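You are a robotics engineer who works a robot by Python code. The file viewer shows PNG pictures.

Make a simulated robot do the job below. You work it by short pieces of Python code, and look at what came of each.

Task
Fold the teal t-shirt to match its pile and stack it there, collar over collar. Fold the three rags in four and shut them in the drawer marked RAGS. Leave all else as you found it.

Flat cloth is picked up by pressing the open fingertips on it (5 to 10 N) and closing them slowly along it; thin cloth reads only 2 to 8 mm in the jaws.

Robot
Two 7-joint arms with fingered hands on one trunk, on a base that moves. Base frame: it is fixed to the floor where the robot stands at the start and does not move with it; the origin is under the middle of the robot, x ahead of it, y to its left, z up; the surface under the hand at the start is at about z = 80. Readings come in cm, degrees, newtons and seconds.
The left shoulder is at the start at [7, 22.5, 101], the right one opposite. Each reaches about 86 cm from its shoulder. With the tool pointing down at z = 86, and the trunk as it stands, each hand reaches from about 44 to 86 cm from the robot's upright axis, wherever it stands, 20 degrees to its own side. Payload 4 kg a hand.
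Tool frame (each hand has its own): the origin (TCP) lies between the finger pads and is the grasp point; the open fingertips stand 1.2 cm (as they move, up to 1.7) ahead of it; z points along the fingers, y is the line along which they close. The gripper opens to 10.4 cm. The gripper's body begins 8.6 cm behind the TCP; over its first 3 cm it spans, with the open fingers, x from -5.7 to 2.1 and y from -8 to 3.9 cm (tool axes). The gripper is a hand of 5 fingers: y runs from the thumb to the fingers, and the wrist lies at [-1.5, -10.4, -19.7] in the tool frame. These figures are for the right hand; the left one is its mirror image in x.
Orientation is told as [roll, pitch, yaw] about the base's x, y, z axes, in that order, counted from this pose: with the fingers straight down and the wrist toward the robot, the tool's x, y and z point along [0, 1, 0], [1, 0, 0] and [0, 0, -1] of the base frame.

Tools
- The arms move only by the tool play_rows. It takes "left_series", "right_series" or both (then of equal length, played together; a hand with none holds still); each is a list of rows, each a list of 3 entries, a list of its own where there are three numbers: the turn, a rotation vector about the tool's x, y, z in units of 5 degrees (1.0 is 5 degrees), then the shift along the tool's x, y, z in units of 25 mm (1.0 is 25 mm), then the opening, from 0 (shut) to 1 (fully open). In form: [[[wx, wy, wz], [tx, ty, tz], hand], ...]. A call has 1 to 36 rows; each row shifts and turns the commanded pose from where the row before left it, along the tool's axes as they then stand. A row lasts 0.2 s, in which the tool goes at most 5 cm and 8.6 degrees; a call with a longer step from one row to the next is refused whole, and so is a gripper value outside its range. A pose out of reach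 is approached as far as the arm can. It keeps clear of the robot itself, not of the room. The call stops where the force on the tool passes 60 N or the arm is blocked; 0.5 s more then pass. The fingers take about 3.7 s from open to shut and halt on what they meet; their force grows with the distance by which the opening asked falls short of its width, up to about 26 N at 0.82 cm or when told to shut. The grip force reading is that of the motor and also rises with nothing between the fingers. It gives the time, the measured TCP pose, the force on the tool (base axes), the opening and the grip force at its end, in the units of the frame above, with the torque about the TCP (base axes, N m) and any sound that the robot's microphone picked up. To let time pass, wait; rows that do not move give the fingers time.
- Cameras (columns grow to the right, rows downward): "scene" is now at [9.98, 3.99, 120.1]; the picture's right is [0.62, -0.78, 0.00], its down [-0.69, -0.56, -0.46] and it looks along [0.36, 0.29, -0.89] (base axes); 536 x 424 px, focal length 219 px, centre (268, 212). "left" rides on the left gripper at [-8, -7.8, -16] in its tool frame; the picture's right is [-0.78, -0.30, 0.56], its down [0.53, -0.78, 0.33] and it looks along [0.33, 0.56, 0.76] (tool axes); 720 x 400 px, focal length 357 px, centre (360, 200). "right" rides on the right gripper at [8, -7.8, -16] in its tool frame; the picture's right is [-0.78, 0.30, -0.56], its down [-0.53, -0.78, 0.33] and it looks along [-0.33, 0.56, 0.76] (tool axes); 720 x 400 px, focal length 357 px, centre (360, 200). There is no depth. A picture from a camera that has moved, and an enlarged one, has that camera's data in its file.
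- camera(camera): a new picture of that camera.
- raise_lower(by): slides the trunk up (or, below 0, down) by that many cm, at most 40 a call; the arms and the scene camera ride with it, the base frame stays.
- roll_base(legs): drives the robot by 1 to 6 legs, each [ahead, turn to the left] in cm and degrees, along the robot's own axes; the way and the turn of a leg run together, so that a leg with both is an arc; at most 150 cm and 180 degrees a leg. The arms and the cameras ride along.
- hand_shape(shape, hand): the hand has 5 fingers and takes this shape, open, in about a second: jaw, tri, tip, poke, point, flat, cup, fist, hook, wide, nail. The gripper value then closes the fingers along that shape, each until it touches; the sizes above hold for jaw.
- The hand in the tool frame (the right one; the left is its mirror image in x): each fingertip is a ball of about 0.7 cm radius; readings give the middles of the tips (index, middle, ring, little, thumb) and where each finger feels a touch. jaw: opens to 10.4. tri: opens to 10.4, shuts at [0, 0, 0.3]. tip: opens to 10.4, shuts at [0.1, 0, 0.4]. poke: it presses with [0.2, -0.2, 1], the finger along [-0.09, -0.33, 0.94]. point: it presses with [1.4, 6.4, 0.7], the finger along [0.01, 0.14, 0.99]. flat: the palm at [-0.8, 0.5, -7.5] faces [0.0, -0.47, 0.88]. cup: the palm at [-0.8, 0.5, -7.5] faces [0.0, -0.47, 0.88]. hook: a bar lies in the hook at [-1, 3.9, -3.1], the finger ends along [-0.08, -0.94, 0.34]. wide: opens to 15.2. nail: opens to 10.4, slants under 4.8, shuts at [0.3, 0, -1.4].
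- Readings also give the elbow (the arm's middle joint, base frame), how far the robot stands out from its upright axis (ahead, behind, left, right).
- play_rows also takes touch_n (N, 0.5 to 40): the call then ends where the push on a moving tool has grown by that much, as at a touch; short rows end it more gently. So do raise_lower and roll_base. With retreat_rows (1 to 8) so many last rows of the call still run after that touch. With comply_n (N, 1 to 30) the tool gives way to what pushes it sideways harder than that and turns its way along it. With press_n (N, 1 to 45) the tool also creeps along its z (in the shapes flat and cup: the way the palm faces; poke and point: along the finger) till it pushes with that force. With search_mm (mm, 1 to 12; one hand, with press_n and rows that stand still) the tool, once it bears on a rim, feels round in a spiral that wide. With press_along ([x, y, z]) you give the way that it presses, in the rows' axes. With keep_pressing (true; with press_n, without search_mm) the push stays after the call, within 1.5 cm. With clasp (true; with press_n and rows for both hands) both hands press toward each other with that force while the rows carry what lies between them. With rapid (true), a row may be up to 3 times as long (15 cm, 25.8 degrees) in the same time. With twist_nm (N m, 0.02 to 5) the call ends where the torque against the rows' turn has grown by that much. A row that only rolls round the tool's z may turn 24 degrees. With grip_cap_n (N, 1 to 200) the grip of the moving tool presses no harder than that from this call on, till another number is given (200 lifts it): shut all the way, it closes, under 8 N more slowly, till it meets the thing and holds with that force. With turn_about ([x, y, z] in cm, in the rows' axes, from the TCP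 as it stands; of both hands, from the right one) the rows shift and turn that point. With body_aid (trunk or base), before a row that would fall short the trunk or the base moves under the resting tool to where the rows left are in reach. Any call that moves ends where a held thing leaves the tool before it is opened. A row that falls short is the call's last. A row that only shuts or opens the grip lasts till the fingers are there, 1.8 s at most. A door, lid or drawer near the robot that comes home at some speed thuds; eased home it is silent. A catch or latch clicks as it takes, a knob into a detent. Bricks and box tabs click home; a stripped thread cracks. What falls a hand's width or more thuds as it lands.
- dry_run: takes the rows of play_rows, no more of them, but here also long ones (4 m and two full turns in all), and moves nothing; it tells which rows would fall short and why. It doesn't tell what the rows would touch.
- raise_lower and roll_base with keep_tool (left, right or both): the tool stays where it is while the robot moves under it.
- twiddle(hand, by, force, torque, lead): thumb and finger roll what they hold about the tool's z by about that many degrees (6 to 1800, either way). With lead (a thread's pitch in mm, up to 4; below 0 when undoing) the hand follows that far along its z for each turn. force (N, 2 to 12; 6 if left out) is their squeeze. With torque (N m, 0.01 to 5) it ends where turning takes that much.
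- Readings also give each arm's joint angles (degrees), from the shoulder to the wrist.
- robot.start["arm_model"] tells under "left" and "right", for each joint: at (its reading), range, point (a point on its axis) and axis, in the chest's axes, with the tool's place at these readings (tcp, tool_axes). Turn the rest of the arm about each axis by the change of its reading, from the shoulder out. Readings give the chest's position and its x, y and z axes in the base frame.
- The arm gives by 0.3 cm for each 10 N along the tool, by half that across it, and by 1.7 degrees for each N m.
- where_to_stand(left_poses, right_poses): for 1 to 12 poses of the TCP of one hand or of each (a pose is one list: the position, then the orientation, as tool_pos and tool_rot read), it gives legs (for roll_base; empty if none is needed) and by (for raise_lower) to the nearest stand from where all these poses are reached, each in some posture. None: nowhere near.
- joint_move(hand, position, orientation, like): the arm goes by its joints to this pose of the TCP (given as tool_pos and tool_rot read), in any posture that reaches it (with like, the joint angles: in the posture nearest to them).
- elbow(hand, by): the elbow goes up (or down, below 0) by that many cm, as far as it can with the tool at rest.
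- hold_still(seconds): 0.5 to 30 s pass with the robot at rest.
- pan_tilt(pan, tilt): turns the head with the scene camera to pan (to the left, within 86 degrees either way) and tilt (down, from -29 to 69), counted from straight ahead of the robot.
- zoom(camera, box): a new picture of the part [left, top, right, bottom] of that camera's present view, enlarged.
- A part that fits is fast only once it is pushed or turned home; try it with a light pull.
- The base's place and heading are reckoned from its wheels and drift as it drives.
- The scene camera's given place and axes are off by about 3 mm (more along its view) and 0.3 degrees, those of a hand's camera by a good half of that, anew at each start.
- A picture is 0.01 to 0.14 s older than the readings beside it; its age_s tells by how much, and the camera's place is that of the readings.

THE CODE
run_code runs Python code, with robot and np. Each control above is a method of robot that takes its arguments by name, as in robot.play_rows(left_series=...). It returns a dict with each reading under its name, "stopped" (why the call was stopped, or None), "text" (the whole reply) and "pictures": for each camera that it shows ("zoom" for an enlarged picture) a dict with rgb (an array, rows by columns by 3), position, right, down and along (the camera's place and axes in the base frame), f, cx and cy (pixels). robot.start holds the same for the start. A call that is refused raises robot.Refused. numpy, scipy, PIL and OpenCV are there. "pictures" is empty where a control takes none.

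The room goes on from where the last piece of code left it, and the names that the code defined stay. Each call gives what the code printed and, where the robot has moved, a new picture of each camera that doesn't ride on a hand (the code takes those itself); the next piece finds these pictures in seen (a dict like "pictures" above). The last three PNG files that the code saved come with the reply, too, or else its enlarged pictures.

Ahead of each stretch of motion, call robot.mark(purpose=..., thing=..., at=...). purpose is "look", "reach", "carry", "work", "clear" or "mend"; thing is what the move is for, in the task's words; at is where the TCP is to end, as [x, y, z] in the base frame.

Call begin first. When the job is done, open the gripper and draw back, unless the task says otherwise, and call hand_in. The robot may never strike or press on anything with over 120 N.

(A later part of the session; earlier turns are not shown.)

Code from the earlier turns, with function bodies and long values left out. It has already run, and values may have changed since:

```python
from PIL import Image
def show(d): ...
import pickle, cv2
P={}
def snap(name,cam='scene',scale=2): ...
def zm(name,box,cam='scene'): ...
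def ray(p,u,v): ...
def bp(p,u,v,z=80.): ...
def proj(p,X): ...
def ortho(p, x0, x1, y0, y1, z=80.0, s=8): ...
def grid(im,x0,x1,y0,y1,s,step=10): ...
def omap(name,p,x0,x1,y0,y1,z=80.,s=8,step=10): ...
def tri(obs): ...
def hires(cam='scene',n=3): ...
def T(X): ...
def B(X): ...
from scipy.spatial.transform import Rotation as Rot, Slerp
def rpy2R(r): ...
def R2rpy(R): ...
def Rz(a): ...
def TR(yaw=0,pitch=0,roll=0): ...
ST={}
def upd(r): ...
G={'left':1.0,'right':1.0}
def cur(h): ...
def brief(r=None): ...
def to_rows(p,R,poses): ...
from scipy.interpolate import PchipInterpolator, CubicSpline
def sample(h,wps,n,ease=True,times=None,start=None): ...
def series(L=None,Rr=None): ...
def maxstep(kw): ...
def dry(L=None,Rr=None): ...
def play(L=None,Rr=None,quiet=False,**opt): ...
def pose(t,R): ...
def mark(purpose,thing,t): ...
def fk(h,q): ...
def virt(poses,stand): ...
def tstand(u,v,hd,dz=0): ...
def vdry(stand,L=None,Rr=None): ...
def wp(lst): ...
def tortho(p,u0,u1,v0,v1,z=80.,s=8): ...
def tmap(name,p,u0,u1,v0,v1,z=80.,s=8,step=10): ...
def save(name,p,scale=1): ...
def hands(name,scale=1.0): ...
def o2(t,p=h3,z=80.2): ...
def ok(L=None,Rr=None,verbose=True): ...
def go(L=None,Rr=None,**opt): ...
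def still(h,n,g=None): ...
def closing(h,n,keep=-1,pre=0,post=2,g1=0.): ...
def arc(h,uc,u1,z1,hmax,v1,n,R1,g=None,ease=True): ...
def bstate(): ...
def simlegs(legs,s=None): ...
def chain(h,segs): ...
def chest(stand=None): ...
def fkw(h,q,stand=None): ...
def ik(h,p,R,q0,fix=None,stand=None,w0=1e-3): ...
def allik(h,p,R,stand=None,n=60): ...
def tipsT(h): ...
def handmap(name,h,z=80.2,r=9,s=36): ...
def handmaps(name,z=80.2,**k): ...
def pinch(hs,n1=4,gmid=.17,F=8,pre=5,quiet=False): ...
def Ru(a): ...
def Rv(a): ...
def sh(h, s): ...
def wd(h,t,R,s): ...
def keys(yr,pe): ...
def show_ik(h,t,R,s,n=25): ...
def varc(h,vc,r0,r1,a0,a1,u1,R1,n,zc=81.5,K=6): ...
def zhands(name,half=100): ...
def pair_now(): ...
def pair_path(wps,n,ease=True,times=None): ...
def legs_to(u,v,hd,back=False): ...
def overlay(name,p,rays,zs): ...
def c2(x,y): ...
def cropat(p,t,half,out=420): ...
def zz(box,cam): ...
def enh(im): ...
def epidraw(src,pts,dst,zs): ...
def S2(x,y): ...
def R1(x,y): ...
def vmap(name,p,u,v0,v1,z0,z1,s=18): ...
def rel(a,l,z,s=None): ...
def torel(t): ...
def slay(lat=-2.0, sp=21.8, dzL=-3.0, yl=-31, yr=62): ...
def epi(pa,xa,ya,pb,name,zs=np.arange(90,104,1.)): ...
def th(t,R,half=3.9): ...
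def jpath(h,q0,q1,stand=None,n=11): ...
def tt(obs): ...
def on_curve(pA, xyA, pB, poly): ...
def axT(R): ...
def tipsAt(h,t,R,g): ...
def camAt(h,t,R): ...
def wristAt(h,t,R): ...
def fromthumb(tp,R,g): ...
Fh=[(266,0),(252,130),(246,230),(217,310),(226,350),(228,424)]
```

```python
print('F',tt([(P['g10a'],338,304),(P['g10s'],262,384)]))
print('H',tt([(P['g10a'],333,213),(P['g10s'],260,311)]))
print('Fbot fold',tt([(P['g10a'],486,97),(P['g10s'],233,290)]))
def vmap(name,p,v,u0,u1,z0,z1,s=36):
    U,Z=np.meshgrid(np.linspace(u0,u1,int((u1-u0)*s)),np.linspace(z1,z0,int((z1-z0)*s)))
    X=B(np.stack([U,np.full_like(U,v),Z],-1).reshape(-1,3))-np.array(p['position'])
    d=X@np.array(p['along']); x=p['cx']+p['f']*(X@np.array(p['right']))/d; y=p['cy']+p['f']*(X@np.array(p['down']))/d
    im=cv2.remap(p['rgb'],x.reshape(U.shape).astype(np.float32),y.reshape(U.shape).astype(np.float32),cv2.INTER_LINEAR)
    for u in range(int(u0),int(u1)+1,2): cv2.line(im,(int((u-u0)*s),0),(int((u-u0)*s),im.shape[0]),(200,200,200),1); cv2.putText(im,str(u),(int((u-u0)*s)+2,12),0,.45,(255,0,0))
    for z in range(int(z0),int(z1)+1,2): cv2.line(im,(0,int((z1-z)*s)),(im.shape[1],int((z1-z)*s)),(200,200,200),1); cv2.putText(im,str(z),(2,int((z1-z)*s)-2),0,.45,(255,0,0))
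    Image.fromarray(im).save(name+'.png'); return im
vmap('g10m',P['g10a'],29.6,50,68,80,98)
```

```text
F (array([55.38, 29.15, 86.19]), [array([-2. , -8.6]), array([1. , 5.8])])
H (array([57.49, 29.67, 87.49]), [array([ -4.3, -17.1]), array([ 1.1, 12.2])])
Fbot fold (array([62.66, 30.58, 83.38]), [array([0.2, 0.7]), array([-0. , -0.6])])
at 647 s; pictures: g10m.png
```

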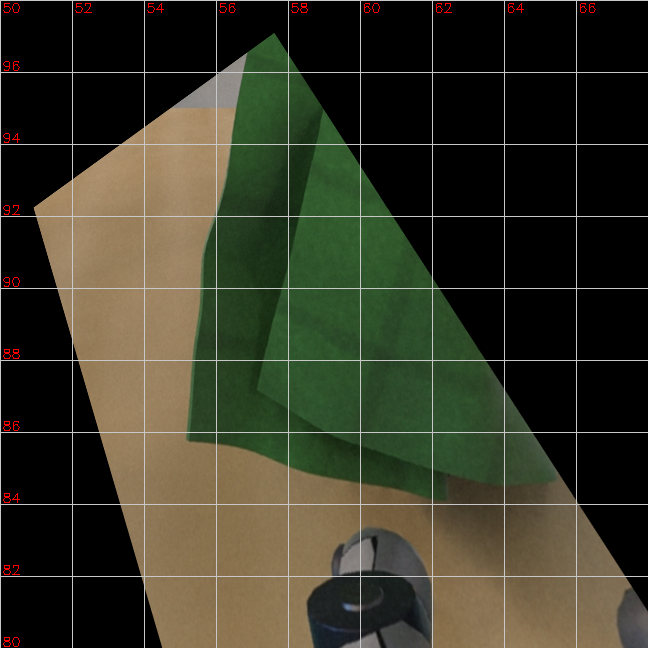

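```python
qR=np.array(ST['right_joint angles'])
for ang in [(-80,0,70),(-70,0,70),(-70,0,80),(-60,0,75)]:
    R=TR(*ang); A=axT(R); g=np.array([56.6,30.2,87.3]); pre=g-A[:,2]*5
    Rr=chain('right',[([((55,21,89.5),TR(-25,0,73),.3),(pre,R,.28)],14),([(g,R,.28)],4)])
    r=robot.dry_run(**series(None,Rr)); q,e=ik('right',B(g),R,qR)
    print(ang,maxstep(series(None,Rr)),[l for l in r['text'].split('\n') if 'short' in l],q.round(0),e,'cam',camAt('right',g,R).round(0),'wr',wristAt('right',g,R).round(0),T(fkw('right',q)[2][3]).round(0))
print(camAt('left',T(cur('left')[0]),cur('left')[1]))
```

```text
(-80, 0, 70) {'right_series': (np.float64(1.5), np.float64(6.08))} [] [ 13. -10. -48.  94. 113.  80. -36.] 0.000348126906076116 cam [ 43.  36. 100.] wr [36. 37. 93.] [15. 16. 84.]
(-70, 0, 70) {'right_series': (np.float64(1.43), np.float64(5.37))} [] [ 14.  -2. -51. 100. 124.  76. -39.] 0.00037239323384371034 cam [ 42.  33. 100.] wr [35. 33. 93.] [15. 11. 84.]
(-70, 0, 80) {'right_series': (np.float64(1.44), np.float64(5.4))} [] [ 10.  -2. -49.  97. 113.  67. -26.] 0.00031978155598770726 cam [40. 33. 98.] wr [35. 33. 89.] [13. 12. 83.]
(-60, 0, 75) {'right_series': (np.float64(1.39), np.float64(4.65))} [] [ 16.   8. -54. 104. 130.  66. -34.] 0.0003693608228391498 cam [41. 30. 99.] wr [35. 29. 91.] [16.  6. 84.]
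[ 44.59  37.07 121.85]
at 647 s; pictures: scene
```

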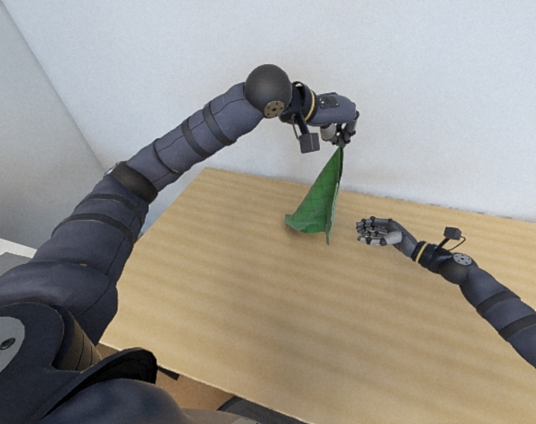

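```python
def track(h,path,q0=None):
    q=np.array(ST[h+'_joint angles']) if q0 is None else q0; out=[]
    for p,R,g in path:
        q,e=ik(h,p,R,q); out.append((q.copy(),e,T(fkw(h,q)[2][3])))
    return out
for ang in [(-70,0,70),(-70,0,55),(-70,0,45),(-60,0,50),(-70,10,50)]:
    R=TR(*ang); A=axT(R); g=np.array([56.6,30.2,87.3]); pre=g-A[:,2]*5
    Rr=chain('right',[([((55,21,90.5),TR(-25,0,(75+ang[2])/2),.3),(pre,R,.28)],14),([(g,R,.28)],4)])
    tr=track('right',Rr); print(ang,[ (t[2].round(0).tolist()) for t in tr[3::4]],tr[-1][0].round(0),tr[-1][2].round(0))
    for q in allik('right',B(g),R,None,25):
        if q[0]>0 and q[1]<90: print('      ',q.round(0),T(fkw('right',q)[2][3]).round(0))
```

```text
(-70, 0, 70) [[22.0, -17.0, 104.0], [23.0, -15.0, 102.0], [27.0, -6.0, 95.0], [29.0, 2.0, 93.0]] [ 47.  12. -87. 100. 153. 101. -11.] [29.  3. 93.]
       [ 17.   0. -54. 100. -54. -79. 143.] [17. 10. 84.]
       [ 29.   7. -67. 100. 137.  90. -27.] [22.  6. 87.]
       [  50.   12.  -90.  100.  -23. -102.  172.] [30.  3. 94.]
       [  66.    9. -107.  100.   -7. -106. -172.] [ 35.   4. 101.]
       [  92.   -6. -135.  100.   27. -101. -139.] [ 39.  12. 115.]
       [ 101.  -19. -147.  100. -139.   91.   54.] [ 37.  18. 120.]
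       [ 101.  -19. -147.  100.   41.  -91. -126.] [ 37.  18. 120.]
(-70, 0, 55) [[24.0, -17.0, 108.0], [30.0, -13.0, 114.0], [17.0, 4.0, 85.0], [19.0, 11.0, 85.0]] [ 23.  -2. -53. 102. 139.  91. -52.] [20. 11. 85.]
       [  4. -23. -32. 102. -61. -68. 109.] [11. 23. 85.]
       [ 27.   1. -58. 102. -37. -95. 133.] [22.  9. 86.]
       [ 29.   2. -60. 102. 145.  96. -45.] [23.  9. 87.]
       [  64.   10.  -96.  102.    4. -107.  172.] [ 35.   3. 101.]
       [  76.    8. -108.  102. -164.  105.    4.] [ 37.   4. 106.]
       [  79.    6. -112.  102.   20. -104. -172.] [ 38.   5. 108.]
(-70, 0, 45) [[25.0, -17.0, 111.0], [32.0, -9.0, 121.0], [9.0, 23.0, 85.0], [13.0, 23.0, 86.0]] [ 10. -23. -33. 100. 124.  81. -78.] [14. 23. 86.]
       [ 10. -23. -33. 100. -56. -81. 102.] [14. 23. 86.]
       [ 10. -23. -33. 100. 124.  81. -78.] [14. 23. 86.]
       [  45.    6.  -71.  100.  -12. -109.  141.] [30.  6. 93.]
       [  63.    9.  -89.  100.   10. -109.  161.] [ 35.   4. 100.]
       [  69.    9.  -95.  100. -164.  108.  -13.] [ 36.   4. 103.]
       [  90.    2. -117.  100.   39.  -97. -172.] [ 39.   7. 114.]
(-60, 0, 50) [[24.0, -17.0, 109.0], [32.0, -9.0, 122.0], [9.0, 19.0, 84.0], [10.0, 23.0, 85.0]] [  4. -23. -28. 106. 131.  66. -88.] [11. 23. 85.]
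       [  9. -14. -35. 106. -44. -74. 100.] [13. 18. 84.]
       [  4. -23. -28. 106. 131.  66. -88.] [11. 23. 85.]
       [ 24.   2. -51. 106. 149.  89. -62.] [20.  9. 86.]
       [ 33.   8. -60. 106. -23. -93. 128.] [24.  5. 88.]
       [  72.   14. -101.  106.   12.  -98.  169.] [ 36.   1. 105.]
       [  77.   13. -107.  106. -164.   96.   -5.] [ 37.   1. 107.]
       [ 110.  -11. -143.  106.   45.  -74. -148.] [ 37.  14. 125.]
(-70, 10, 50) [[24.0, -17.0, 110.0], [24.0, -15.0, 102.0], [11.0, 15.0, 83.0], [13.0, 20.0, 84.0]] [ 11. -16. -40.  98. 118.  79. -70.] [14. 20. 85.]
       [  8. -20. -37.  98. -66. -75. 108.] [13. 21. 85.]
       [  6. -23. -35.  98. 112.  72. -74.] [12. 23. 86.]
       [ 26.  -3. -57.  98. -45. -96. 122.] [21. 12. 86.]
       [  42.    4.  -73.   98.  -27. -107.  138.] [28.  7. 91.]
       [ 42.   4. -74.  98. 154. 107. -42.] [28.  7. 91.]
       [  72.    5. -105.   98.   12. -111.  172.] [ 37.   6. 105.]
       [  75.    4. -108.   98. -164.  111.   -5.] [ 37.   7. 106.]
       [ 103.  -15. -138.   98.   52.  -90. -155.] [ 38.  17. 121.]
at 647 s; pictures: none, as the robot has not moved
```

```python
bx,by,bh=ST['robot x, y, heading']; cp=ST['chest position']
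def track(h,path,q0=None,stand=None):
    q=np.array(ST[h+'_joint angles']) if q0 is None else q0; out=[]
    for p,R,g in path:
        q,e=ik(h,p,R,q,stand=stand,w0=.01); out.append((q.copy(),e,T(fkw(h,q,stand)[2][3])))
    return out
for dz in [8,11]:
  stand=(cp[0],cp[1],16.2,dz)
  for ang in [(-70,0,70),(-70,0,80),(-80,0,75)]:
    R=TR(*ang); A=axT(R); g=np.array([56.6,30.2,87.3]); pre=g-A[:,2]*5
    Rr=chain('right',[([((55,21,90),TR(-25,0,(75+ang[2])/2),.3),(pre,R,.28)],14),([(g,R,.28)],4)])
    tr=track('right',Rr,stand=stand); print(dz,ang,[ (t[2].round(0).tolist()) for t in tr[3::4]],tr[-1][0].round(0),tr[-1][2].round(0))
    print('    ',[(q.round(0).tolist(),T(fkw('right',q,stand)[2][3]).round(0).tolist()) for q in allik('right',B(g),R,stand,20) if q[0]>-20 and q[1]<90 and q[4]>60])
```

```text
8 (-70, 0, 70) [[17.0, -13.0, 103.0], [16.0, -12.0, 100.0], [15.0, -2.0, 94.0], [17.0, 6.0, 92.0]] [ 22.   6. -65.  89. 129.  79. -19.] [19.  7. 93.]
     [([8.0, -4.0, -46.0, 89.0, 114.0, 64.0, -29.0], [12.0, 13.0, 91.0]), ([16.0, 3.0, -58.0, 89.0, 123.0, 74.0, -22.0], [16.0, 9.0, 92.0]), ([36.0, 10.0, -83.0, 89.0, 143.0, 90.0, -8.0], [25.0, 4.0, 97.0])]
8 (-70, 0, 80) [[16.0, -12.0, 100.0], [11.0, -8.0, 96.0], [8.0, 3.0, 91.0], [11.0, 10.0, 91.0]] [  9.  -1. -51.  84. 106.  63. -11.] [13. 11. 91.]
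     [([10.0, -1.0, -52.0, 84.0, 107.0, 64.0, -10.0], [13.0, 11.0, 91.0]), ([0.0, -11.0, -36.0, 84.0, 92.0, 49.0, -13.0], [8.0, 17.0, 91.0]), ([-7.0, -23.0, -22.0, 84.0, 75.0, 35.0, -11.0], [5.0, 23.0, 93.0]), ([57.0, 5.0, -115.0, 84.0, 161.0, 101.0, 24.0], [33.0, 6.0, 104.0])]
8 (-80, 0, 75) [[16.0, -13.0, 101.0], [13.0, -9.0, 97.0], [12.0, 4.0, 91.0], [14.0, 12.0, 91.0]] [ 16.  -4. -57.  79. 113.  80. -13.] [16. 13. 92.]
     [([14.0, -6.0, -54.0, 79.0, 111.0, 78.0, -14.0], [15.0, 14.0, 92.0]), ([-2.0, -23.0, -28.0, 79.0, 83.0, 54.0, -17.0], [8.0, 23.0, 93.0]), ([27.0, 1.0, -73.0, 79.0, 128.0, 92.0, -6.0], [21.0, 10.0, 94.0])]
11 (-70, 0, 70) [[16.0, -11.0, 103.0], [12.0, -9.0, 100.0], [11.0, 1.0, 95.0], [13.0, 9.0, 94.0]] [ 14.   1. -56.  83. 119.  70. -19.] [15. 10. 94.]
     [([5.0, -7.0, -41.0, 83.0, 107.0, 58.0, -24.0], [10.0, 15.0, 94.0]), ([14.0, 1.0, -56.0, 83.0, 119.0, 70.0, -19.0], [15.0, 10.0, 94.0]), ([-5.0, -23.0, -22.0, 83.0, 89.0, 38.0, -28.0], [6.0, 23.0, 96.0]), ([36.0, 9.0, -86.0, 83.0, 143.0, 88.0, -2.0], [25.0, 5.0, 100.0])]
11 (-70, 0, 80) [[14.0, -9.0, 101.0], [7.0, -4.0, 96.0], [4.0, 8.0, 93.0], [7.0, 15.0, 94.0]] [  3.  -9. -39.  77.  91.  52.  -6.] [ 9. 16. 94.]
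     [([1.0, -11.0, -36.0, 77.0, 88.0, 49.0, -6.0], [9.0, 17.0, 94.0]), ([29.0, 7.0, -81.0, 77.0, 127.0, 83.0, 6.0], [22.0, 6.0, 98.0])]
11 (-80, 0, 75) [[14.0, -10.0, 101.0], [9.0, -5.0, 97.0], [7.0, 8.0, 93.0], [11.0, 15.0, 94.0]] [  9. -10. -47.  73. 102.  70. -10.] [13. 16. 95.]
     [([-0.0, -22.0, -28.0, 73.0, 81.0, 54.0, -11.0], [9.0, 23.0, 96.0]), ([22.0, -2.0, -68.0, 73.0, 122.0, 86.0, -4.0], [19.0, 11.0, 96.0])]
at 647 s; pictures: none, as the robot has not moved
```

```python
mark('reach','green rag',(56.6,30.2,87.3))
r=robot.raise_lower(by=8,keep_tool='both'); upd(r)
RF=TR(-70,0,70); A=axT(RF); g=np.array([56.5,30.2,87.3]); pre=g-A[:,2]*5
Rr=sample('right',[((55,21,90),TR(-25,0,73),.3),(pre,RF,.28)],15)
r=go(None,Rr)
zm('g11a',[230,120,470,340],'right')
zm('g11s',[285,195,375,267],'scene')
print(tipsT('right'))
```

```text
t 652.8 stopped None base [-11.02, 30.9, 16.6] chest z 123.24
  left T [ 61.99  33.03 114.  ] rot [ 20.1 -24.9 -59.9] F [1.7, 0.4, -1.3] w 0.0 ff 25.7 elb [ 37.  72. 115.] q [69, 39, -57, 110, 50, -56, 10]
  right T [52.1  28.52 89.11] rot [ 70.    0.4 -69.8] F [1.7, 1.9, 0.6] w 3.09 ff 0.1 elb [17.  4. 93.] q [19, 12, -68, 101, 129, 86, -20]
  > right joints allow a turn about the tool's z of: [70.0, -220.0]
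[[53.43 26.64 89.59]
 [52.88 26.48 87.82]
 [51.93 26.08 86.53]
 [50.51 25.3  85.42]
 [51.56 30.73 89.04]]
at 653 s; pictures: scene, g11a.png, g11s.png
```

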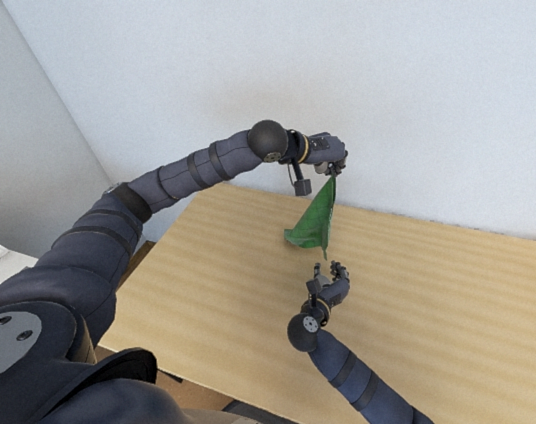

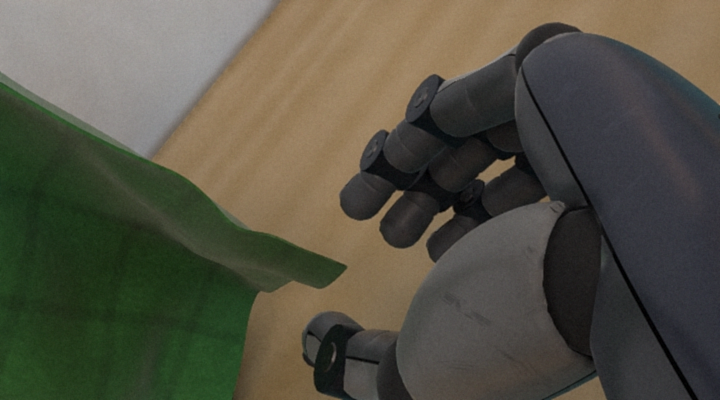

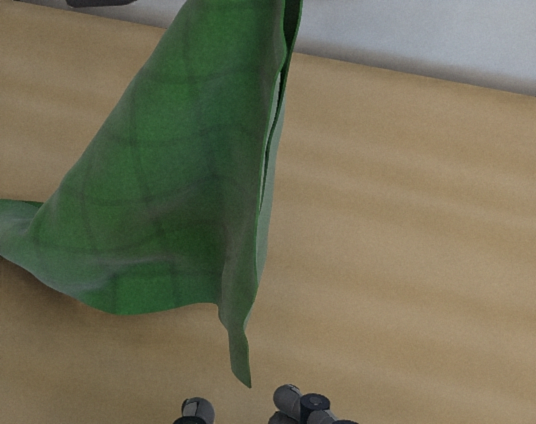

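```python
print('F',tt([(P['g10a'],338,304),(P['g11a'],347,266)]),tt([(P['g11s'],251,388),(P['g11a'],347,266)]))
hem=[(0,82),(100,135),(175,170),(215,205),(248,230),(300,247),(347,266)]
for xy in [(130,155),(185,205),(240,240),(290,275)]: print('hem',on_curve(P['g10a'],xy,P['g11a'],hem))
bot=[(347,266),(322,288),(295,280),(268,292),(258,290)]
for xy in [(360,268),(385,235),(420,195),(460,135)]: print('bot',on_curve(P['g10a'],xy,P['g11a'],bot))
zm('g11t',[312,225,342,263],'scene')
```

```text
F (array([55.21, 28.13, 86.73]), [array([-0.7, -1.9]), array([1.3, 0.2])]) (array([56.26, 28.17, 85.92]), [array([3.4, 1.8]), array([-3.9,  3.7])])
hem (np.float64(0.5), array([56.09, 29.27, 92.9 ]), array([194., 187.]))
hem (np.float64(0.5), array([55.68, 29.31, 91.09]), array([240., 224.]))
hem (np.float64(0.4), array([55.52, 28.93, 89.56]), array([280., 240.]))
hem (np.float64(0.4), array([55.3, 28.5, 88.1]), array([318., 254.]))
bot (np.float64(0.30000000000000004), array([56.2 , 28.72, 86.17]), array([332., 280.]))
bot (np.float64(0.0), array([57.26, 29.12, 85.64]), array([318., 287.]))
bot (np.float64(0.4), array([58.65, 29.16, 85.11]), array([305., 283.]))
bot (np.float64(0.4), array([60.89, 29.7 , 84.34]), array([280., 286.]))
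at 653 s; pictures: g11t.png
```

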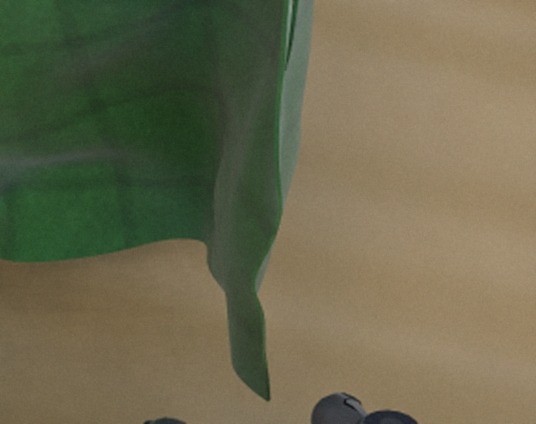

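```python
def fromfingers(h,fp,R,g):
    tp=tipsAt(h,(0,0,0),R,g); return np.array(fp)-(tp[0]+tp[1])/2
RF=TR(-72,0,72)
a=fromfingers('right',(55.7,27.1,87.5),RF,.28); b=fromfingers('right',(56.0,29.6,87.5),RF,.24)
Rr=chain('right',[([(a,RF,.28)],4),([(b,RF,.24)],5)])
r=go(None,Rr)
zm('g12a',[230,120,470,340],'right')
zm('g12t',[305,222,345,272],'scene')
print(tipsT('right'))
```

```text
t 655.0 stopped None base [-11.02, 30.9, 16.6] chest z 123.29
  left T [ 61.99  33.06 113.99] rot [ 20.1 -24.9 -59.9] F [1.5, 0.1, -1.3] w 0.0 ff 25.6 elb [ 37.  72. 115.] q [69, 39, -57, 110, 50, -56, 10]
  right T [55.13 31.35 87.88] rot [ 71.9  -0.1 -72.2] F [1.7, 1.6, 1.4] w 2.45 ff 0.0 elb [19.  8. 93.] q [22, 4, -69, 88, 127, 85, -15]
  > right joints allow a turn about the tool's z of: [70.0, -220.0]
[[56.21 29.76 88.34]
 [55.77 29.55 86.76]
 [54.95 29.19 85.31]
 [53.4  28.43 84.2 ]
 [54.84 33.2  87.8 ]]
at 655 s; pictures: scene, g12a.png, g12t.png
```

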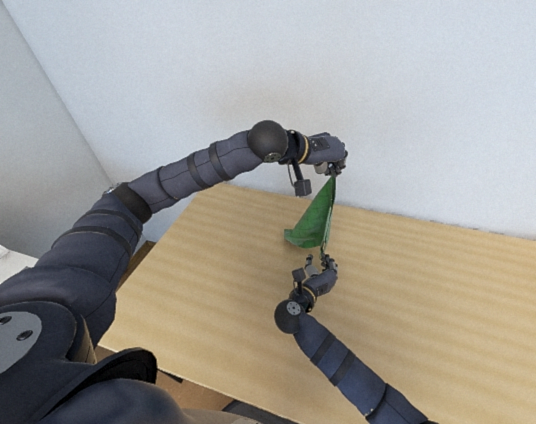

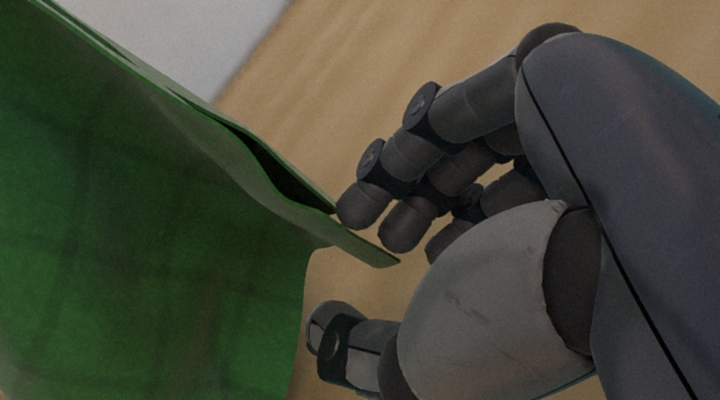

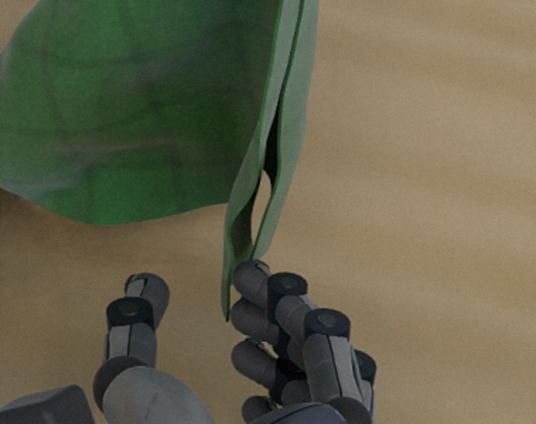

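```python
print('F',tt([(P['g12t'],228,321),(P['g12a'],400,262)]))
c=fromfingers('right',(56.5,30.6,87.6),RF,.18); d=fromfingers('right',(56.6,30.9,87.6),RF,.08)
Rr=chain('right',[([(c,RF,.18)],3),([(d,RF,.08)],3)])
r=go(None,Rr)
zm('g13a',[230,120,470,340],'right')
zm('g13t',[305,222,345,272],'scene')
print(tipsT('right'))
```

```text
F (array([55.82, 30.33, 86.1 ]), [array([3.4, 4.5]), array([-5.7,  2. ])])
t 656.7 stopped None base [-11.02, 30.9, 16.6] chest z 123.29
  left T [ 61.99  33.04 114.  ] rot [ 20.1 -24.9 -59.9] F [1.6, 0.2, -1.1] w 0.0 ff 26.4 elb [ 37.  72. 115.] q [69, 39, -57, 110, 50, -56, 10]
  right T [55.98 31.85 87.99] rot [ 71.9  -0.1 -72.2] F [1.7, 2.2, 0.3] w 0.99 ff 8.8 elb [19.  9. 93.] q [23, 3, -68, 86, 127, 84, -15]
  > right joints allow a turn about the tool's z of: [60.0, -230.0]
[[56.76 31.04 88.46]
 [56.32 30.72 86.75]
 [55.47 30.6  85.3 ]
 [54.01 29.87 84.28]
 [55.86 32.9  87.89]]
at 657 s; pictures: scene, g13a.png, g13t.png
```

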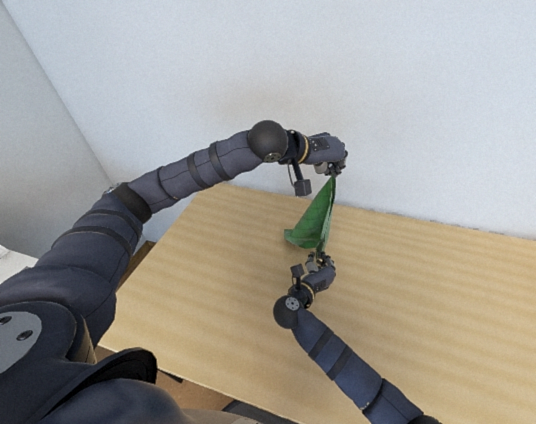

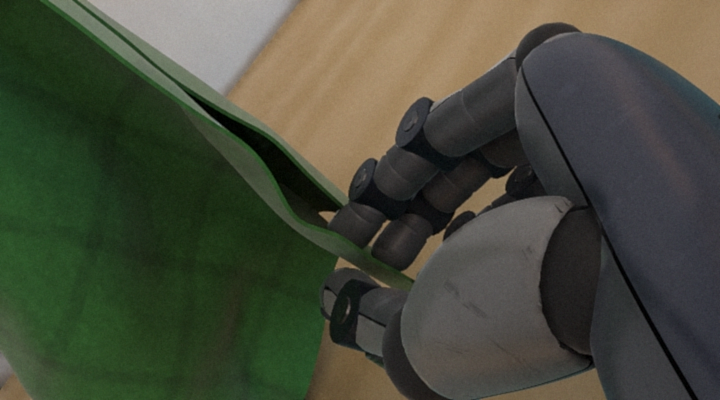

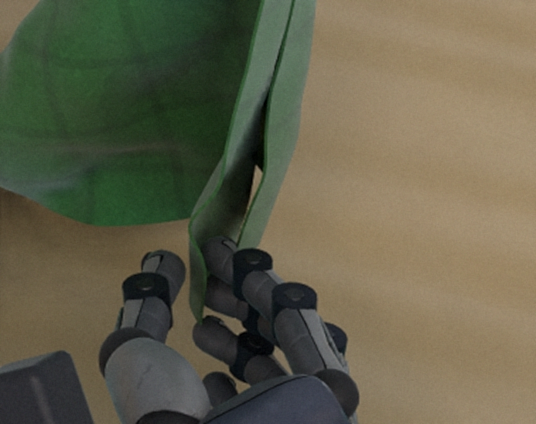

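```python
p=T(cur('right')[0]); e=p+np.array([1.15,0.1,-0.25])
Rr=chain('right',[([(e,RF,.08)],3)]); Rr+= [(Rr[-1][0],Rr[-1][1],0.)]*3
r=go(None,Rr)
zm('g14a',[230,120,470,340],'right')
zm('g14t',[305,222,345,272],'scene')
print(tipsT('right'))
```

```text
t 660.2 stopped None base [-11.02, 30.9, 16.6] chest z 123.29
  left T [ 62.    33.05 113.93] rot [ 20.1 -24.8 -59.9] F [1.2, -0.1, -3.0] w 0.0 ff 26.5 elb [ 37.  72. 115.] q [69, 39, -57, 110, 50, -56, 10]
  right T [57.17 31.98 87.81] rot [ 72.   -0.1 -71.7] F [1.5, 1.7, 2.2] w 0.0 ff 25.6 elb [20.  9. 93.] q [24, 2, -67, 84, 128, 82, -15]
  > left_mean force: [1.36, 0.02, -2.41]
  > right_mean force: [2.15, 1.67, 1.35]
  > right joints allow a turn about the tool's z of: [60.0, -230.0]
[[57.7  32.04 88.35]
 [57.45 31.67 86.75]
 [56.28 31.74 85.1 ]
 [54.93 30.97 84.14]
 [57.28 32.5  87.66]]
at 660 s; pictures: scene, g14a.png, g14t.png
```

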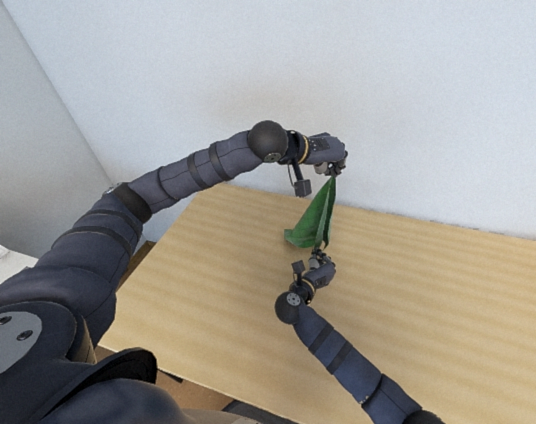

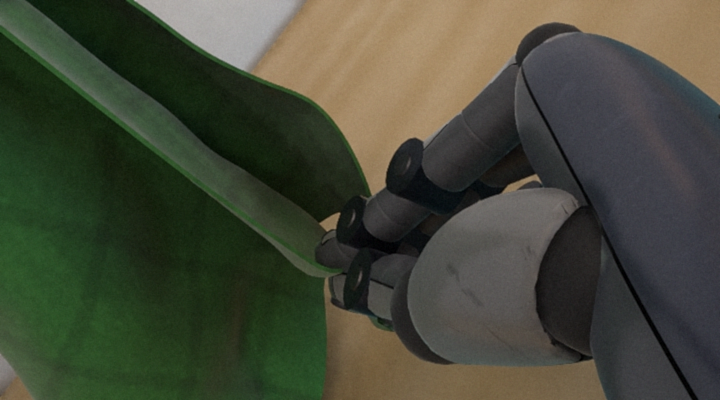

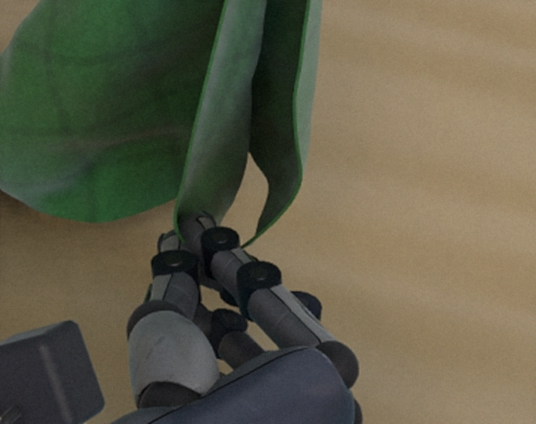

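```python
hd=bstate()[2]; print(bstate())
def two(keys,n,ease=True,times=None):
    """keys: list of (centre table pos, dir right->left, spread, RL, RR); from present state"""
    pl,Rl=cur('left'); pr,Rq=cur('right'); pl=T(pl); pr=T(pr)
    cs=[(pl+pr)/2]+[np.array(k[0],float) for k in keys]; ds=[(pl-pr)/np.linalg.norm(pl-pr)]+[np.array(k[1],float)/np.linalg.norm(k[1]) for k in keys]
    ss=[np.linalg.norm(pl-pr)]+[k[2] for k in keys]; RL=[Rl]+[k[3] for k in keys]; RR=[Rq]+[k[4] for k in keys]
    if times is None:
        d=[max(np.linalg.norm(cs[i+1]-cs[i]+s*(ds[i+1]*ss[i+1]-ds[i]*ss[i])/2)/5 for s in (1,-1)) for i in range(len(keys))]
        d=[max(d[i],*[np.degrees(Rot.from_matrix(X[i].T@X[i+1]).magnitude())/12 for X in (RL,RR)],1e-3) for i in range(len(keys))]
        s=np.r_[0,np.cumsum(d)]
    else: s=np.r_[0,times]
    s=s/s[-1]; x=np.arange(1,n+1)/n
    if ease:
        a=.2; x=np.where(x<a,x*x/(2*a),np.where(x>1-a,1-a-(1-x)**2/(2*a),x-a/2))/(1-a)
    x=np.clip(x,0,1)
    c=PchipInterpolator(s,np.array(cs))(x); d=PchipInterpolator(s,np.array(ds))(x); d/=np.linalg.norm(d,axis=1)[:,None]; sp=np.interp(x,s,ss)[:,None]
    A=Slerp(s,Rot.from_matrix(np.array(RL)))(x).as_matrix(); Bq=Slerp(s,Rot.from_matrix(np.array(RR)))(x).as_matrix()
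    return [(p,R,G['left']) for p,R in zip(B(c+d*sp/2),A)],[(p,R,G['right']) for p,R in zip(B(c-d*sp/2),Bq)]
dl=np.array([-np.sin(np.radians(hd)),np.cos(np.radians(hd)),0])
RLh=TR(hd-25,25,-10); RRh=TR(hd+18,25,10)
L,Rr=two([((56,30.5,103),(0.4,0.35,0.85),25.6,TR(-52,25,12),TR(-50,5,58)),((52,29,108.5),(0.2,0.85,0.48),25.2,TR(-38,25,0),TR(-12,15,35)),(rel(49,0,112),dl,25.9,RLh,RRh)],26)
print(ok(L,Rr))
for i in range(0,26,5): print(T(L[i][0]).round(0),T(Rr[i][0]).round(0),np.linalg.norm(camAt('left',T(L[i][0]),L[i][1])-camAt('right',T(Rr[i][0]),Rr[i][1])).round(1))
for h,pp in (('left',L),('right',Rr)):
    tr=track(h,pp); print(h,[t[0].round(0).tolist() for t in tr[5::10]],[t[2].round(0).tolist() for t in tr[5::10]])
```

```text
[ 0.9  32.79 -4.6 ]
NOT OK ['right hand would fall short: row 12, 13, 14, 15, 16, 17, 18, 19, 20, 21, 22, 23 (row 12: joint 5 at its end (1 is at the shoulder); short by 0.5 cm and 2.0 degrees; another posture of the arm reaches the last pose; with body_aid the robot looks for a place from which the rows are in reach)']
False
[ 62.  33. 114.] [57. 32. 88.] 21.6
[ 62.  34. 114.] [53. 28. 90.] 21.0
[ 59.  37. 114.] [50. 23. 95.] 22.5
[ 55.  39. 115.] [ 50.  19. 101.] 24.9
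[ 52.  41. 113.] [ 49.  16. 108.] 26.4
[ 51.  42. 112.] [ 49.  16. 112.] 26.9
left [[68.0, 40.0, -55.0, 110.0, 52.0, -57.0, 14.0], [63.0, 52.0, -48.0, 126.0, 54.0, -63.0, 33.0], [53.0, 61.0, -43.0, 135.0, 52.0, -57.0, 47.0]] [[36.0, 72.0, 115.0], [32.0, 78.0, 115.0], [26.0, 81.0, 114.0]]
right [[23.0, 19.0, -69.0, 108.0, 139.0, 80.0, -32.0], [112.0, 44.0, -147.0, 133.0, 164.0, 54.0, -13.0], [129.0, 57.0, -147.0, 135.0, 164.0, 35.0, -48.0]] [[18.0, -0.0, 94.0], [27.0, -15.0, 131.0], [19.0, -19.0, 134.0]]
at 661 s; pictures: scene
```

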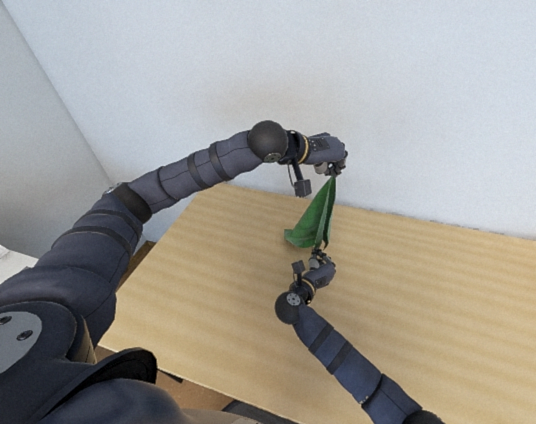

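```python
def test2(L,Rr,idx=None):
    good=ok(L,Rr)
    for h,pp in (('left',L),('right',Rr)):
        if pp is None: continue
        tr=track(h,pp); ii=idx or [len(pp)//4,len(pp)//2,3*len(pp)//4,len(pp)-1]
        print(h,[tr[i][0].round(0).astype(int).tolist() for i in ii],'elb z',[int(tr[i][2][2]) for i in ii],'maxerr',round(max(t[1] for t in tr),2))
    return good
for yaw2,rol2 in [(0,75),(0,85),(10,80)]:
    L,Rr=two([((57,30,102),(0.35,0.35,0.87),25.6,TR(-55,25,14),TR(-38,0,rol2)),((57,28.5,104.5),(0.15,0.65,0.74),25.2,TR(-45,25,6),TR(yaw2,0,rol2)),((54,28.5,109),(0.1,0.93,0.35),25.2,TR(-35,25,-3),TR(12,12,42)),(rel(51,0,112),dl,25.9,RLh,RRh)],30)
    print(yaw2,rol2,test2(L,Rr))
```

```text
left [[67, 41, -55, 111, 52, -56, 13], [65, 46, -51, 118, 53, -61, 27], [58, 55, -46, 128, 53, -60, 39], [54, 59, -44, 131, 53, -57, 44]] elb z [114, 114, 113, 113] maxerr 0.0
right [[25, 34, -71, 110, 137, 54, -14], [44, 51, -66, 95, 139, -16, -5], [89, 65, -96, 120, 66, -24, 59], [93, 63, -90, 133, 41, -50, 73]] elb z [97, 107, 122, 124] maxerr 0.04
0 75 True
left [[67, 41, -55, 111, 52, -56, 13], [65, 46, -51, 118, 53, -61, 27], [59, 55, -46, 127, 53, -60, 38], [54, 59, -44, 131, 53, -57, 44]] elb z [114, 114, 113, 113] maxerr 0.0
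right [[23, 33, -72, 105, 123, 50, 2], [72, 51, -109, 92, 49, 25, 102], [120, 56, -137, 118, 33, -7, 104], [133, 54, -136, 133, 29, -36, 101]] elb z [97, 115, 131, 136] maxerr 0.05
0 85 True
left [[67, 41, -55, 111, 53, -56, 13], [65, 45, -52, 117, 52, -61, 26], [59, 55, -46, 127, 53, -60, 38], [54, 59, -44, 131, 53, -57, 44]] elb z [114, 114, 113, 113] maxerr 0.0
right [[24, 35, -71, 108, 130, 49, -5], [31, 39, -43, 83, 129, -40, -3], [53, 60, -54, 118, 71, -39, 43], [60, 58, -52, 133, 44, -62, 57]] elb z [98, 101, 113, 114] maxerr 0.03
10 80 True
at 661 s; pictures: scene
```

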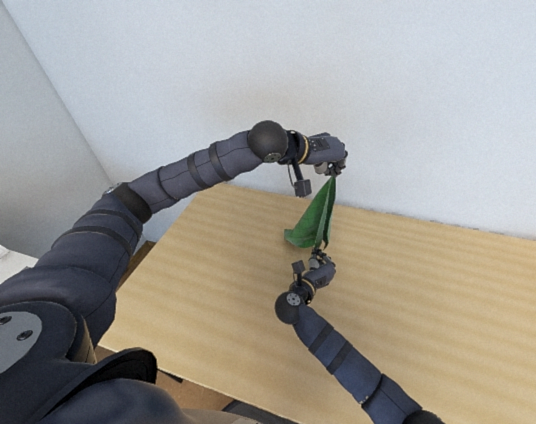

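```python
yaw2,rol2=8,78
L,Rr=two([((57,30,102),(0.35,0.35,0.87),25.4,TR(-55,25,14),TR(-38,0,rol2)),((57,28.5,104.5),(0.15,0.65,0.74),25.0,TR(-45,25,6),TR(yaw2,0,rol2)),((54,28.5,109),(0.1,0.93,0.35),25.0,TR(-35,25,-3),TR(12,12,42)),(rel(51,0,112),dl,25.7,RLh,RRh)],30)
mark('work','green rag',rel(51,-12.9,112))
r=go(L,Rr)
hands('g15')
zm('g15s',[230,120,450,330],'scene')
```

```text
t 667.1 stopped None base [-11.02, 30.9, 16.6] chest z 123.26
  left T [ 52.72  41.47 112.14] rot [-10.4 -24.9 -29.7] F [2.2, -1.4, 1.0] w 0.0 ff 25.9 elb [ 28.  80. 114.] q [53, 59, -43, 131, 54, -57, 43]
  right T [ 50.61  15.82 111.9 ] rot [ 10.1 -24.9  13.3] F [0.0, 2.9, -1.8] w 0.0 ff 26.6 elb [ 20. -19. 115.] q [62, 58, -54, 133, 44, -61, 58]
  > left joints allow a turn about the tool's z of: [210.0, -120.0]
  > right joints allow a turn about the tool's z of: [110.0, -220.0]
at 667 s; pictures: scene, g15.png, g15s.png
```

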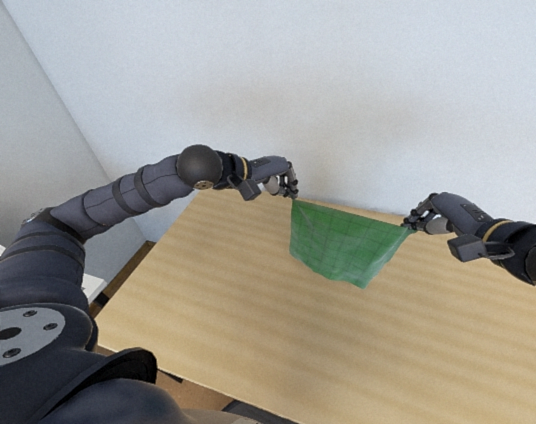

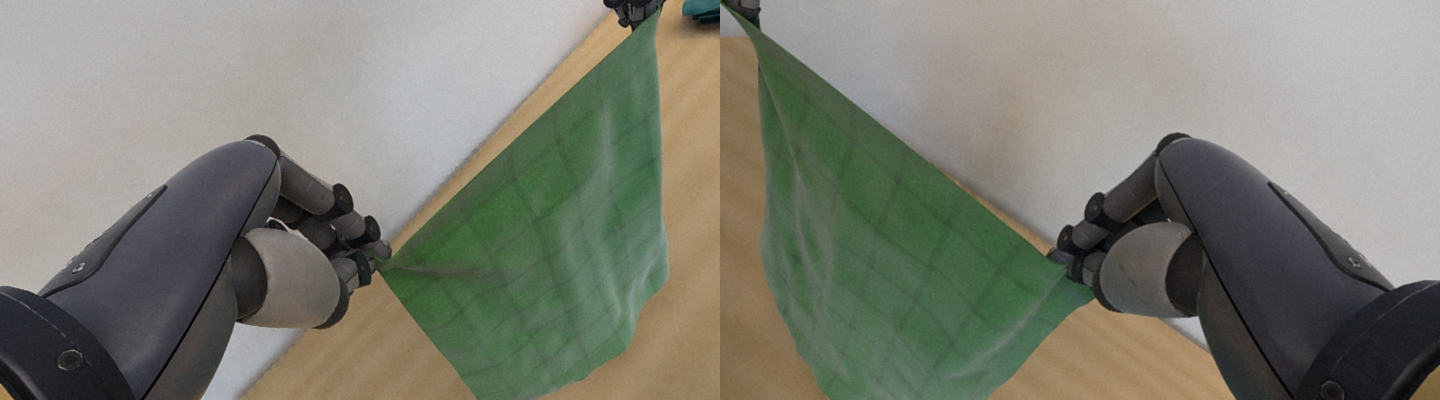

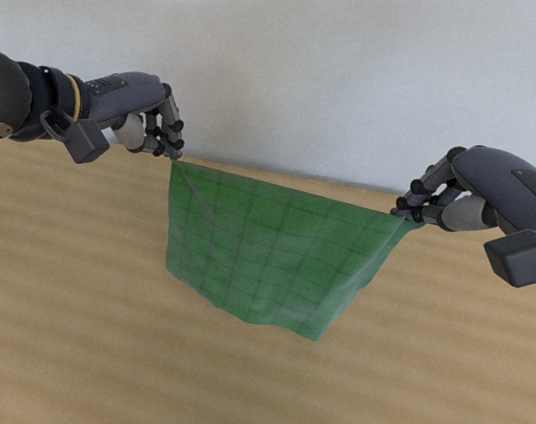

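```python
hands('g16'); zm('g16s',[270,180,430,310],'scene')
def amap(name,p,a,l0,l1,z0,z1,s=18):
    Lm,Z=np.meshgrid(np.linspace(l1,l0,int((l1-l0)*s)),np.linspace(z1,z0,int((z1-z0)*s)))
    u,v,h=bstate(); h=np.radians(h)
    X=B(np.stack([u+a*np.cos(h)-Lm*np.sin(h),v+a*np.sin(h)+Lm*np.cos(h),Z],-1).reshape(-1,3))-np.array(p['position'])
    d=X@np.array(p['along']); x=p['cx']+p['f']*(X@np.array(p['right']))/d; y=p['cy']+p['f']*(X@np.array(p['down']))/d
    im=cv2.remap(p['rgb'],x.reshape(Z.shape).astype(np.float32),y.reshape(Z.shape).astype(np.float32),cv2.INTER_LINEAR)
    for l in range(int(l0),int(l1)+1,2): cv2.line(im,(int((l1-l)*s),0),(int((l1-l)*s),im.shape[0]),(200,200,200),1); cv2.putText(im,str(l),(int((l1-l)*s)+2,12),0,.4,(255,0,0))
    for z in range(int(z0),int(z1)+1,2): cv2.line(im,(0,int((z1-z)*s)),(im.shape[1],int((z1-z)*s)),(200,200,200),1); cv2.putText(im,str(z),(2,int((z1-z)*s)-2),0,.4,(255,0,0))
    if name: Image.fromarray(im).save(name+'.png')
    return im
Image.fromarray(np.hstack([amap(None,P['g16s'],51.3,-18,18,80,116),amap(None,P['g16L'],51.3,-18,18,80,116)])).save('g16m.png')
```

```text
at 670 s; pictures: g16.png, g16s.png, g16m.png
```

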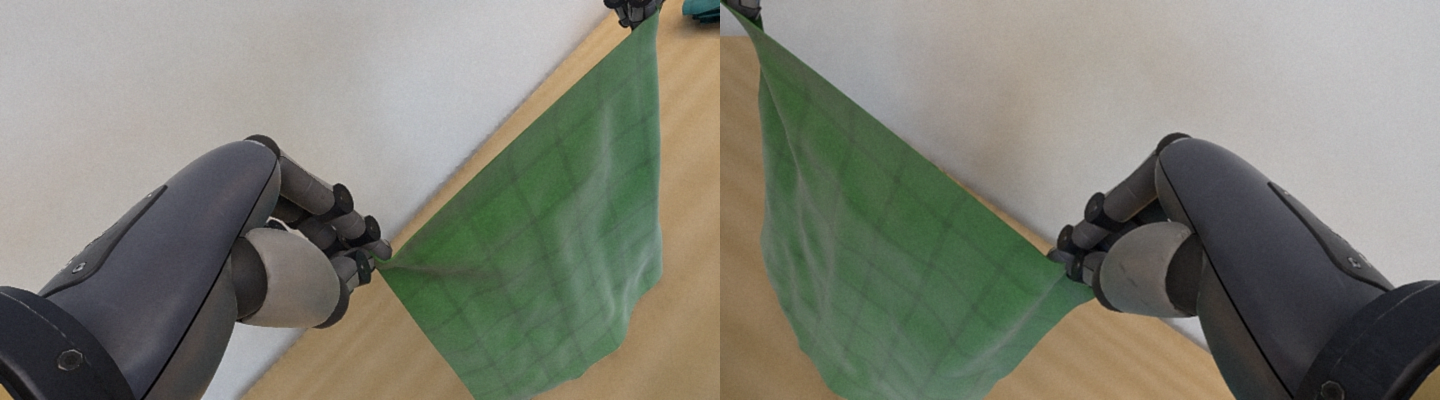

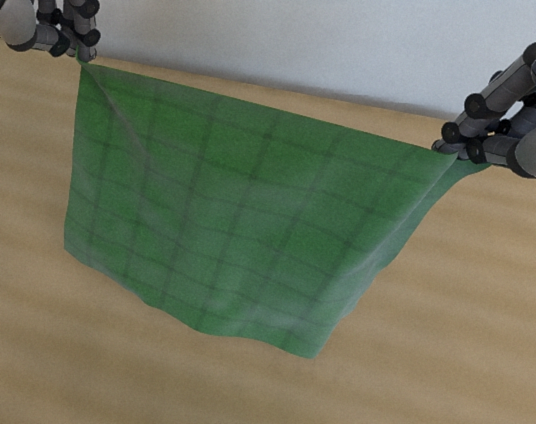

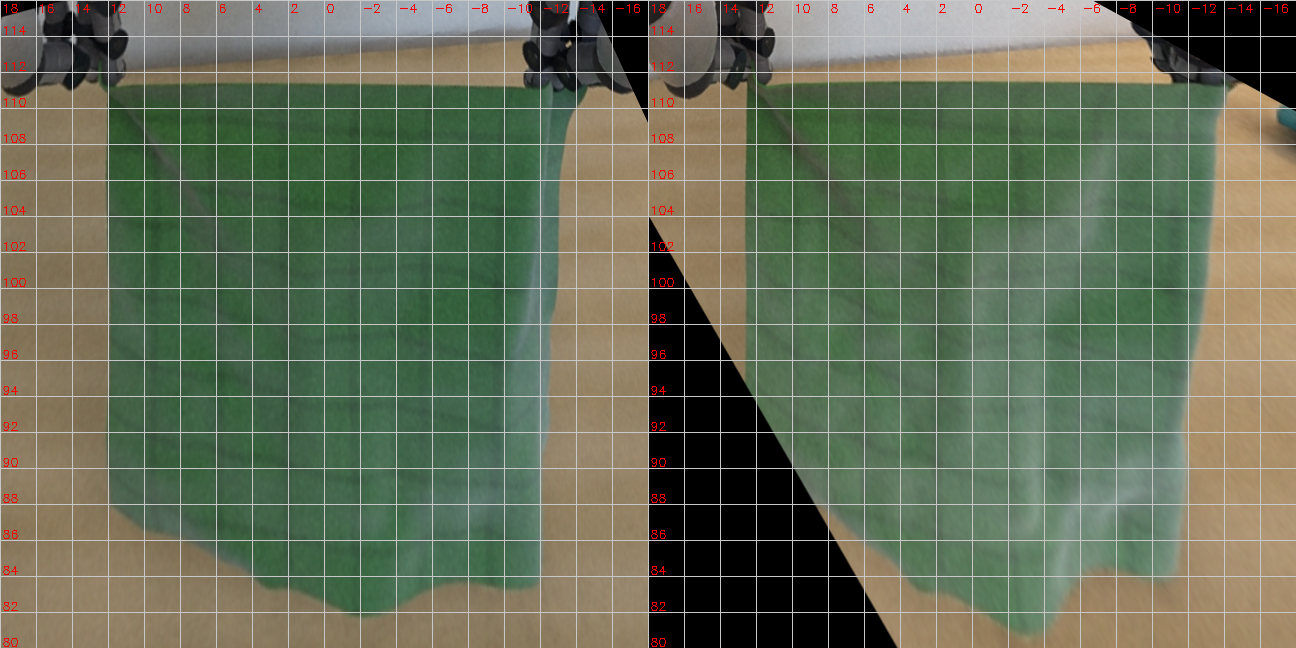

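```python
RR2=TR(hd+2,22,8); RL2=TR(hd-22,22,-8)
L,Rr=two([(rel(53,0,107.3),dl,25.7,RL2,RR2),(rel(58,0,103.5),dl,25.7,RL2,RR2),(rel(70,0,92.5),dl,25.7,RL2,RR2),(rel(76,0,88),dl,25.7,RL2,RR2)],22,times=[1.3,2.5,5.6,7.1])
mark('work','green rag',rel(76,-12.9,88))
print(test2(L,Rr))
r=go(L,Rr)
hands('g17')
zm('g17s',[270,160,430,300],'scene')
def relmap(name,p,a0,a1,l0,l1,z=80.3,s=18,st=2):
    Lm,Am=np.meshgrid(np.linspace(l1,l0,int((l1-l0)*s)),np.linspace(a1,a0,int((a1-a0)*s)))
    u,v,h=bstate(); h=np.radians(h)
    X=B(np.stack([u+Am*np.cos(h)-Lm*np.sin(h),v+Am*np.sin(h)+Lm*np.cos(h),np.full_like(Am,z)],-1).reshape(-1,3))-np.array(p['position'])
    d=X@np.array(p['along']); d=np.where(d>0.1,d,1e-6); x=p['cx']+p['f']*(X@np.array(p['right']))/d; y=p['cy']+p['f']*(X@np.array(p['down']))/d
    im=cv2.remap(p['rgb'],x.reshape(Am.shape).astype(np.float32),y.reshape(Am.shape).astype(np.float32),cv2.INTER_LINEAR); ov=im.copy()
    for l in range(int(l0),int(l1)+1,st): cv2.line(ov,(int((l1-l)*s),0),(int((l1-l)*s),im.shape[0]),(220,220,220),1)
    for a in range(int(a0),int(a1)+1,st): cv2.line(ov,(0,int((a1-a)*s)),(im.shape[1],int((a1-a)*s)),(220,220,220),1)
    im=cv2.addWeighted(im,.6,ov,.4,0)
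    for l in range(int(l0),int(l1)+1,st): cv2.putText(im,str(l),(int((l1-l)*s)+2,12),0,.4,(255,0,0))
    for a in range(int(a0),int(a1)+1,st): cv2.putText(im,str(a),(2,int((a1-a)*s)-2),0,.4,(255,0,0))
    if name: Image.fromarray(im).save(name+'.png')
    return im
relmap('g17m',P['g17s'],48,84,-20,20)
```

```text
left [[50, 54, -48, 126, 43, -58, 45], [49, 44, -54, 101, 42, -43, 32], [53, 33, -59, 74, 52, -30, 17], [57, 25, -62, 54, 69, -23, -4]] elb z [110, 107, 106, 107] maxerr 0.01
right [[59, 47, -60, 130, 24, -79, 71], [55, 40, -64, 106, 17, -60, 67], [55, 30, -67, 80, 15, -44, 64], [57, 23, -68, 62, 17, -33, 60]] elb z [111, 108, 107, 107] maxerr 0.0
True
t 675.1 stopped None base [-11.02, 30.9, 16.6] chest z 123.3
  left T [77.68 39.62 87.97] rot [ -8.  -21.7 -26.5] F [-0.4, -2.2, -0.4] w 0.0 ff 26.2 elb [ 37.  64. 107.] q [57, 25, -62, 54, 69, -23, -3]
  right T [75.7  13.97 88.02] rot [  7.9 -22.3  -2.4] F [0.4, 3.6, 1.7] w 0.0 ff 25.8 elb [ 31.  -4. 107.] q [57, 23, -68, 62, 17, -33, 60]
  > left joints allow a turn about the tool's z of: [0.0, 0.0]
  > right joints allow a turn about the tool's z of: [80.0, -20.0]
at 675 s; pictures: scene, g17.png, g17s.png, g17m.png
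```

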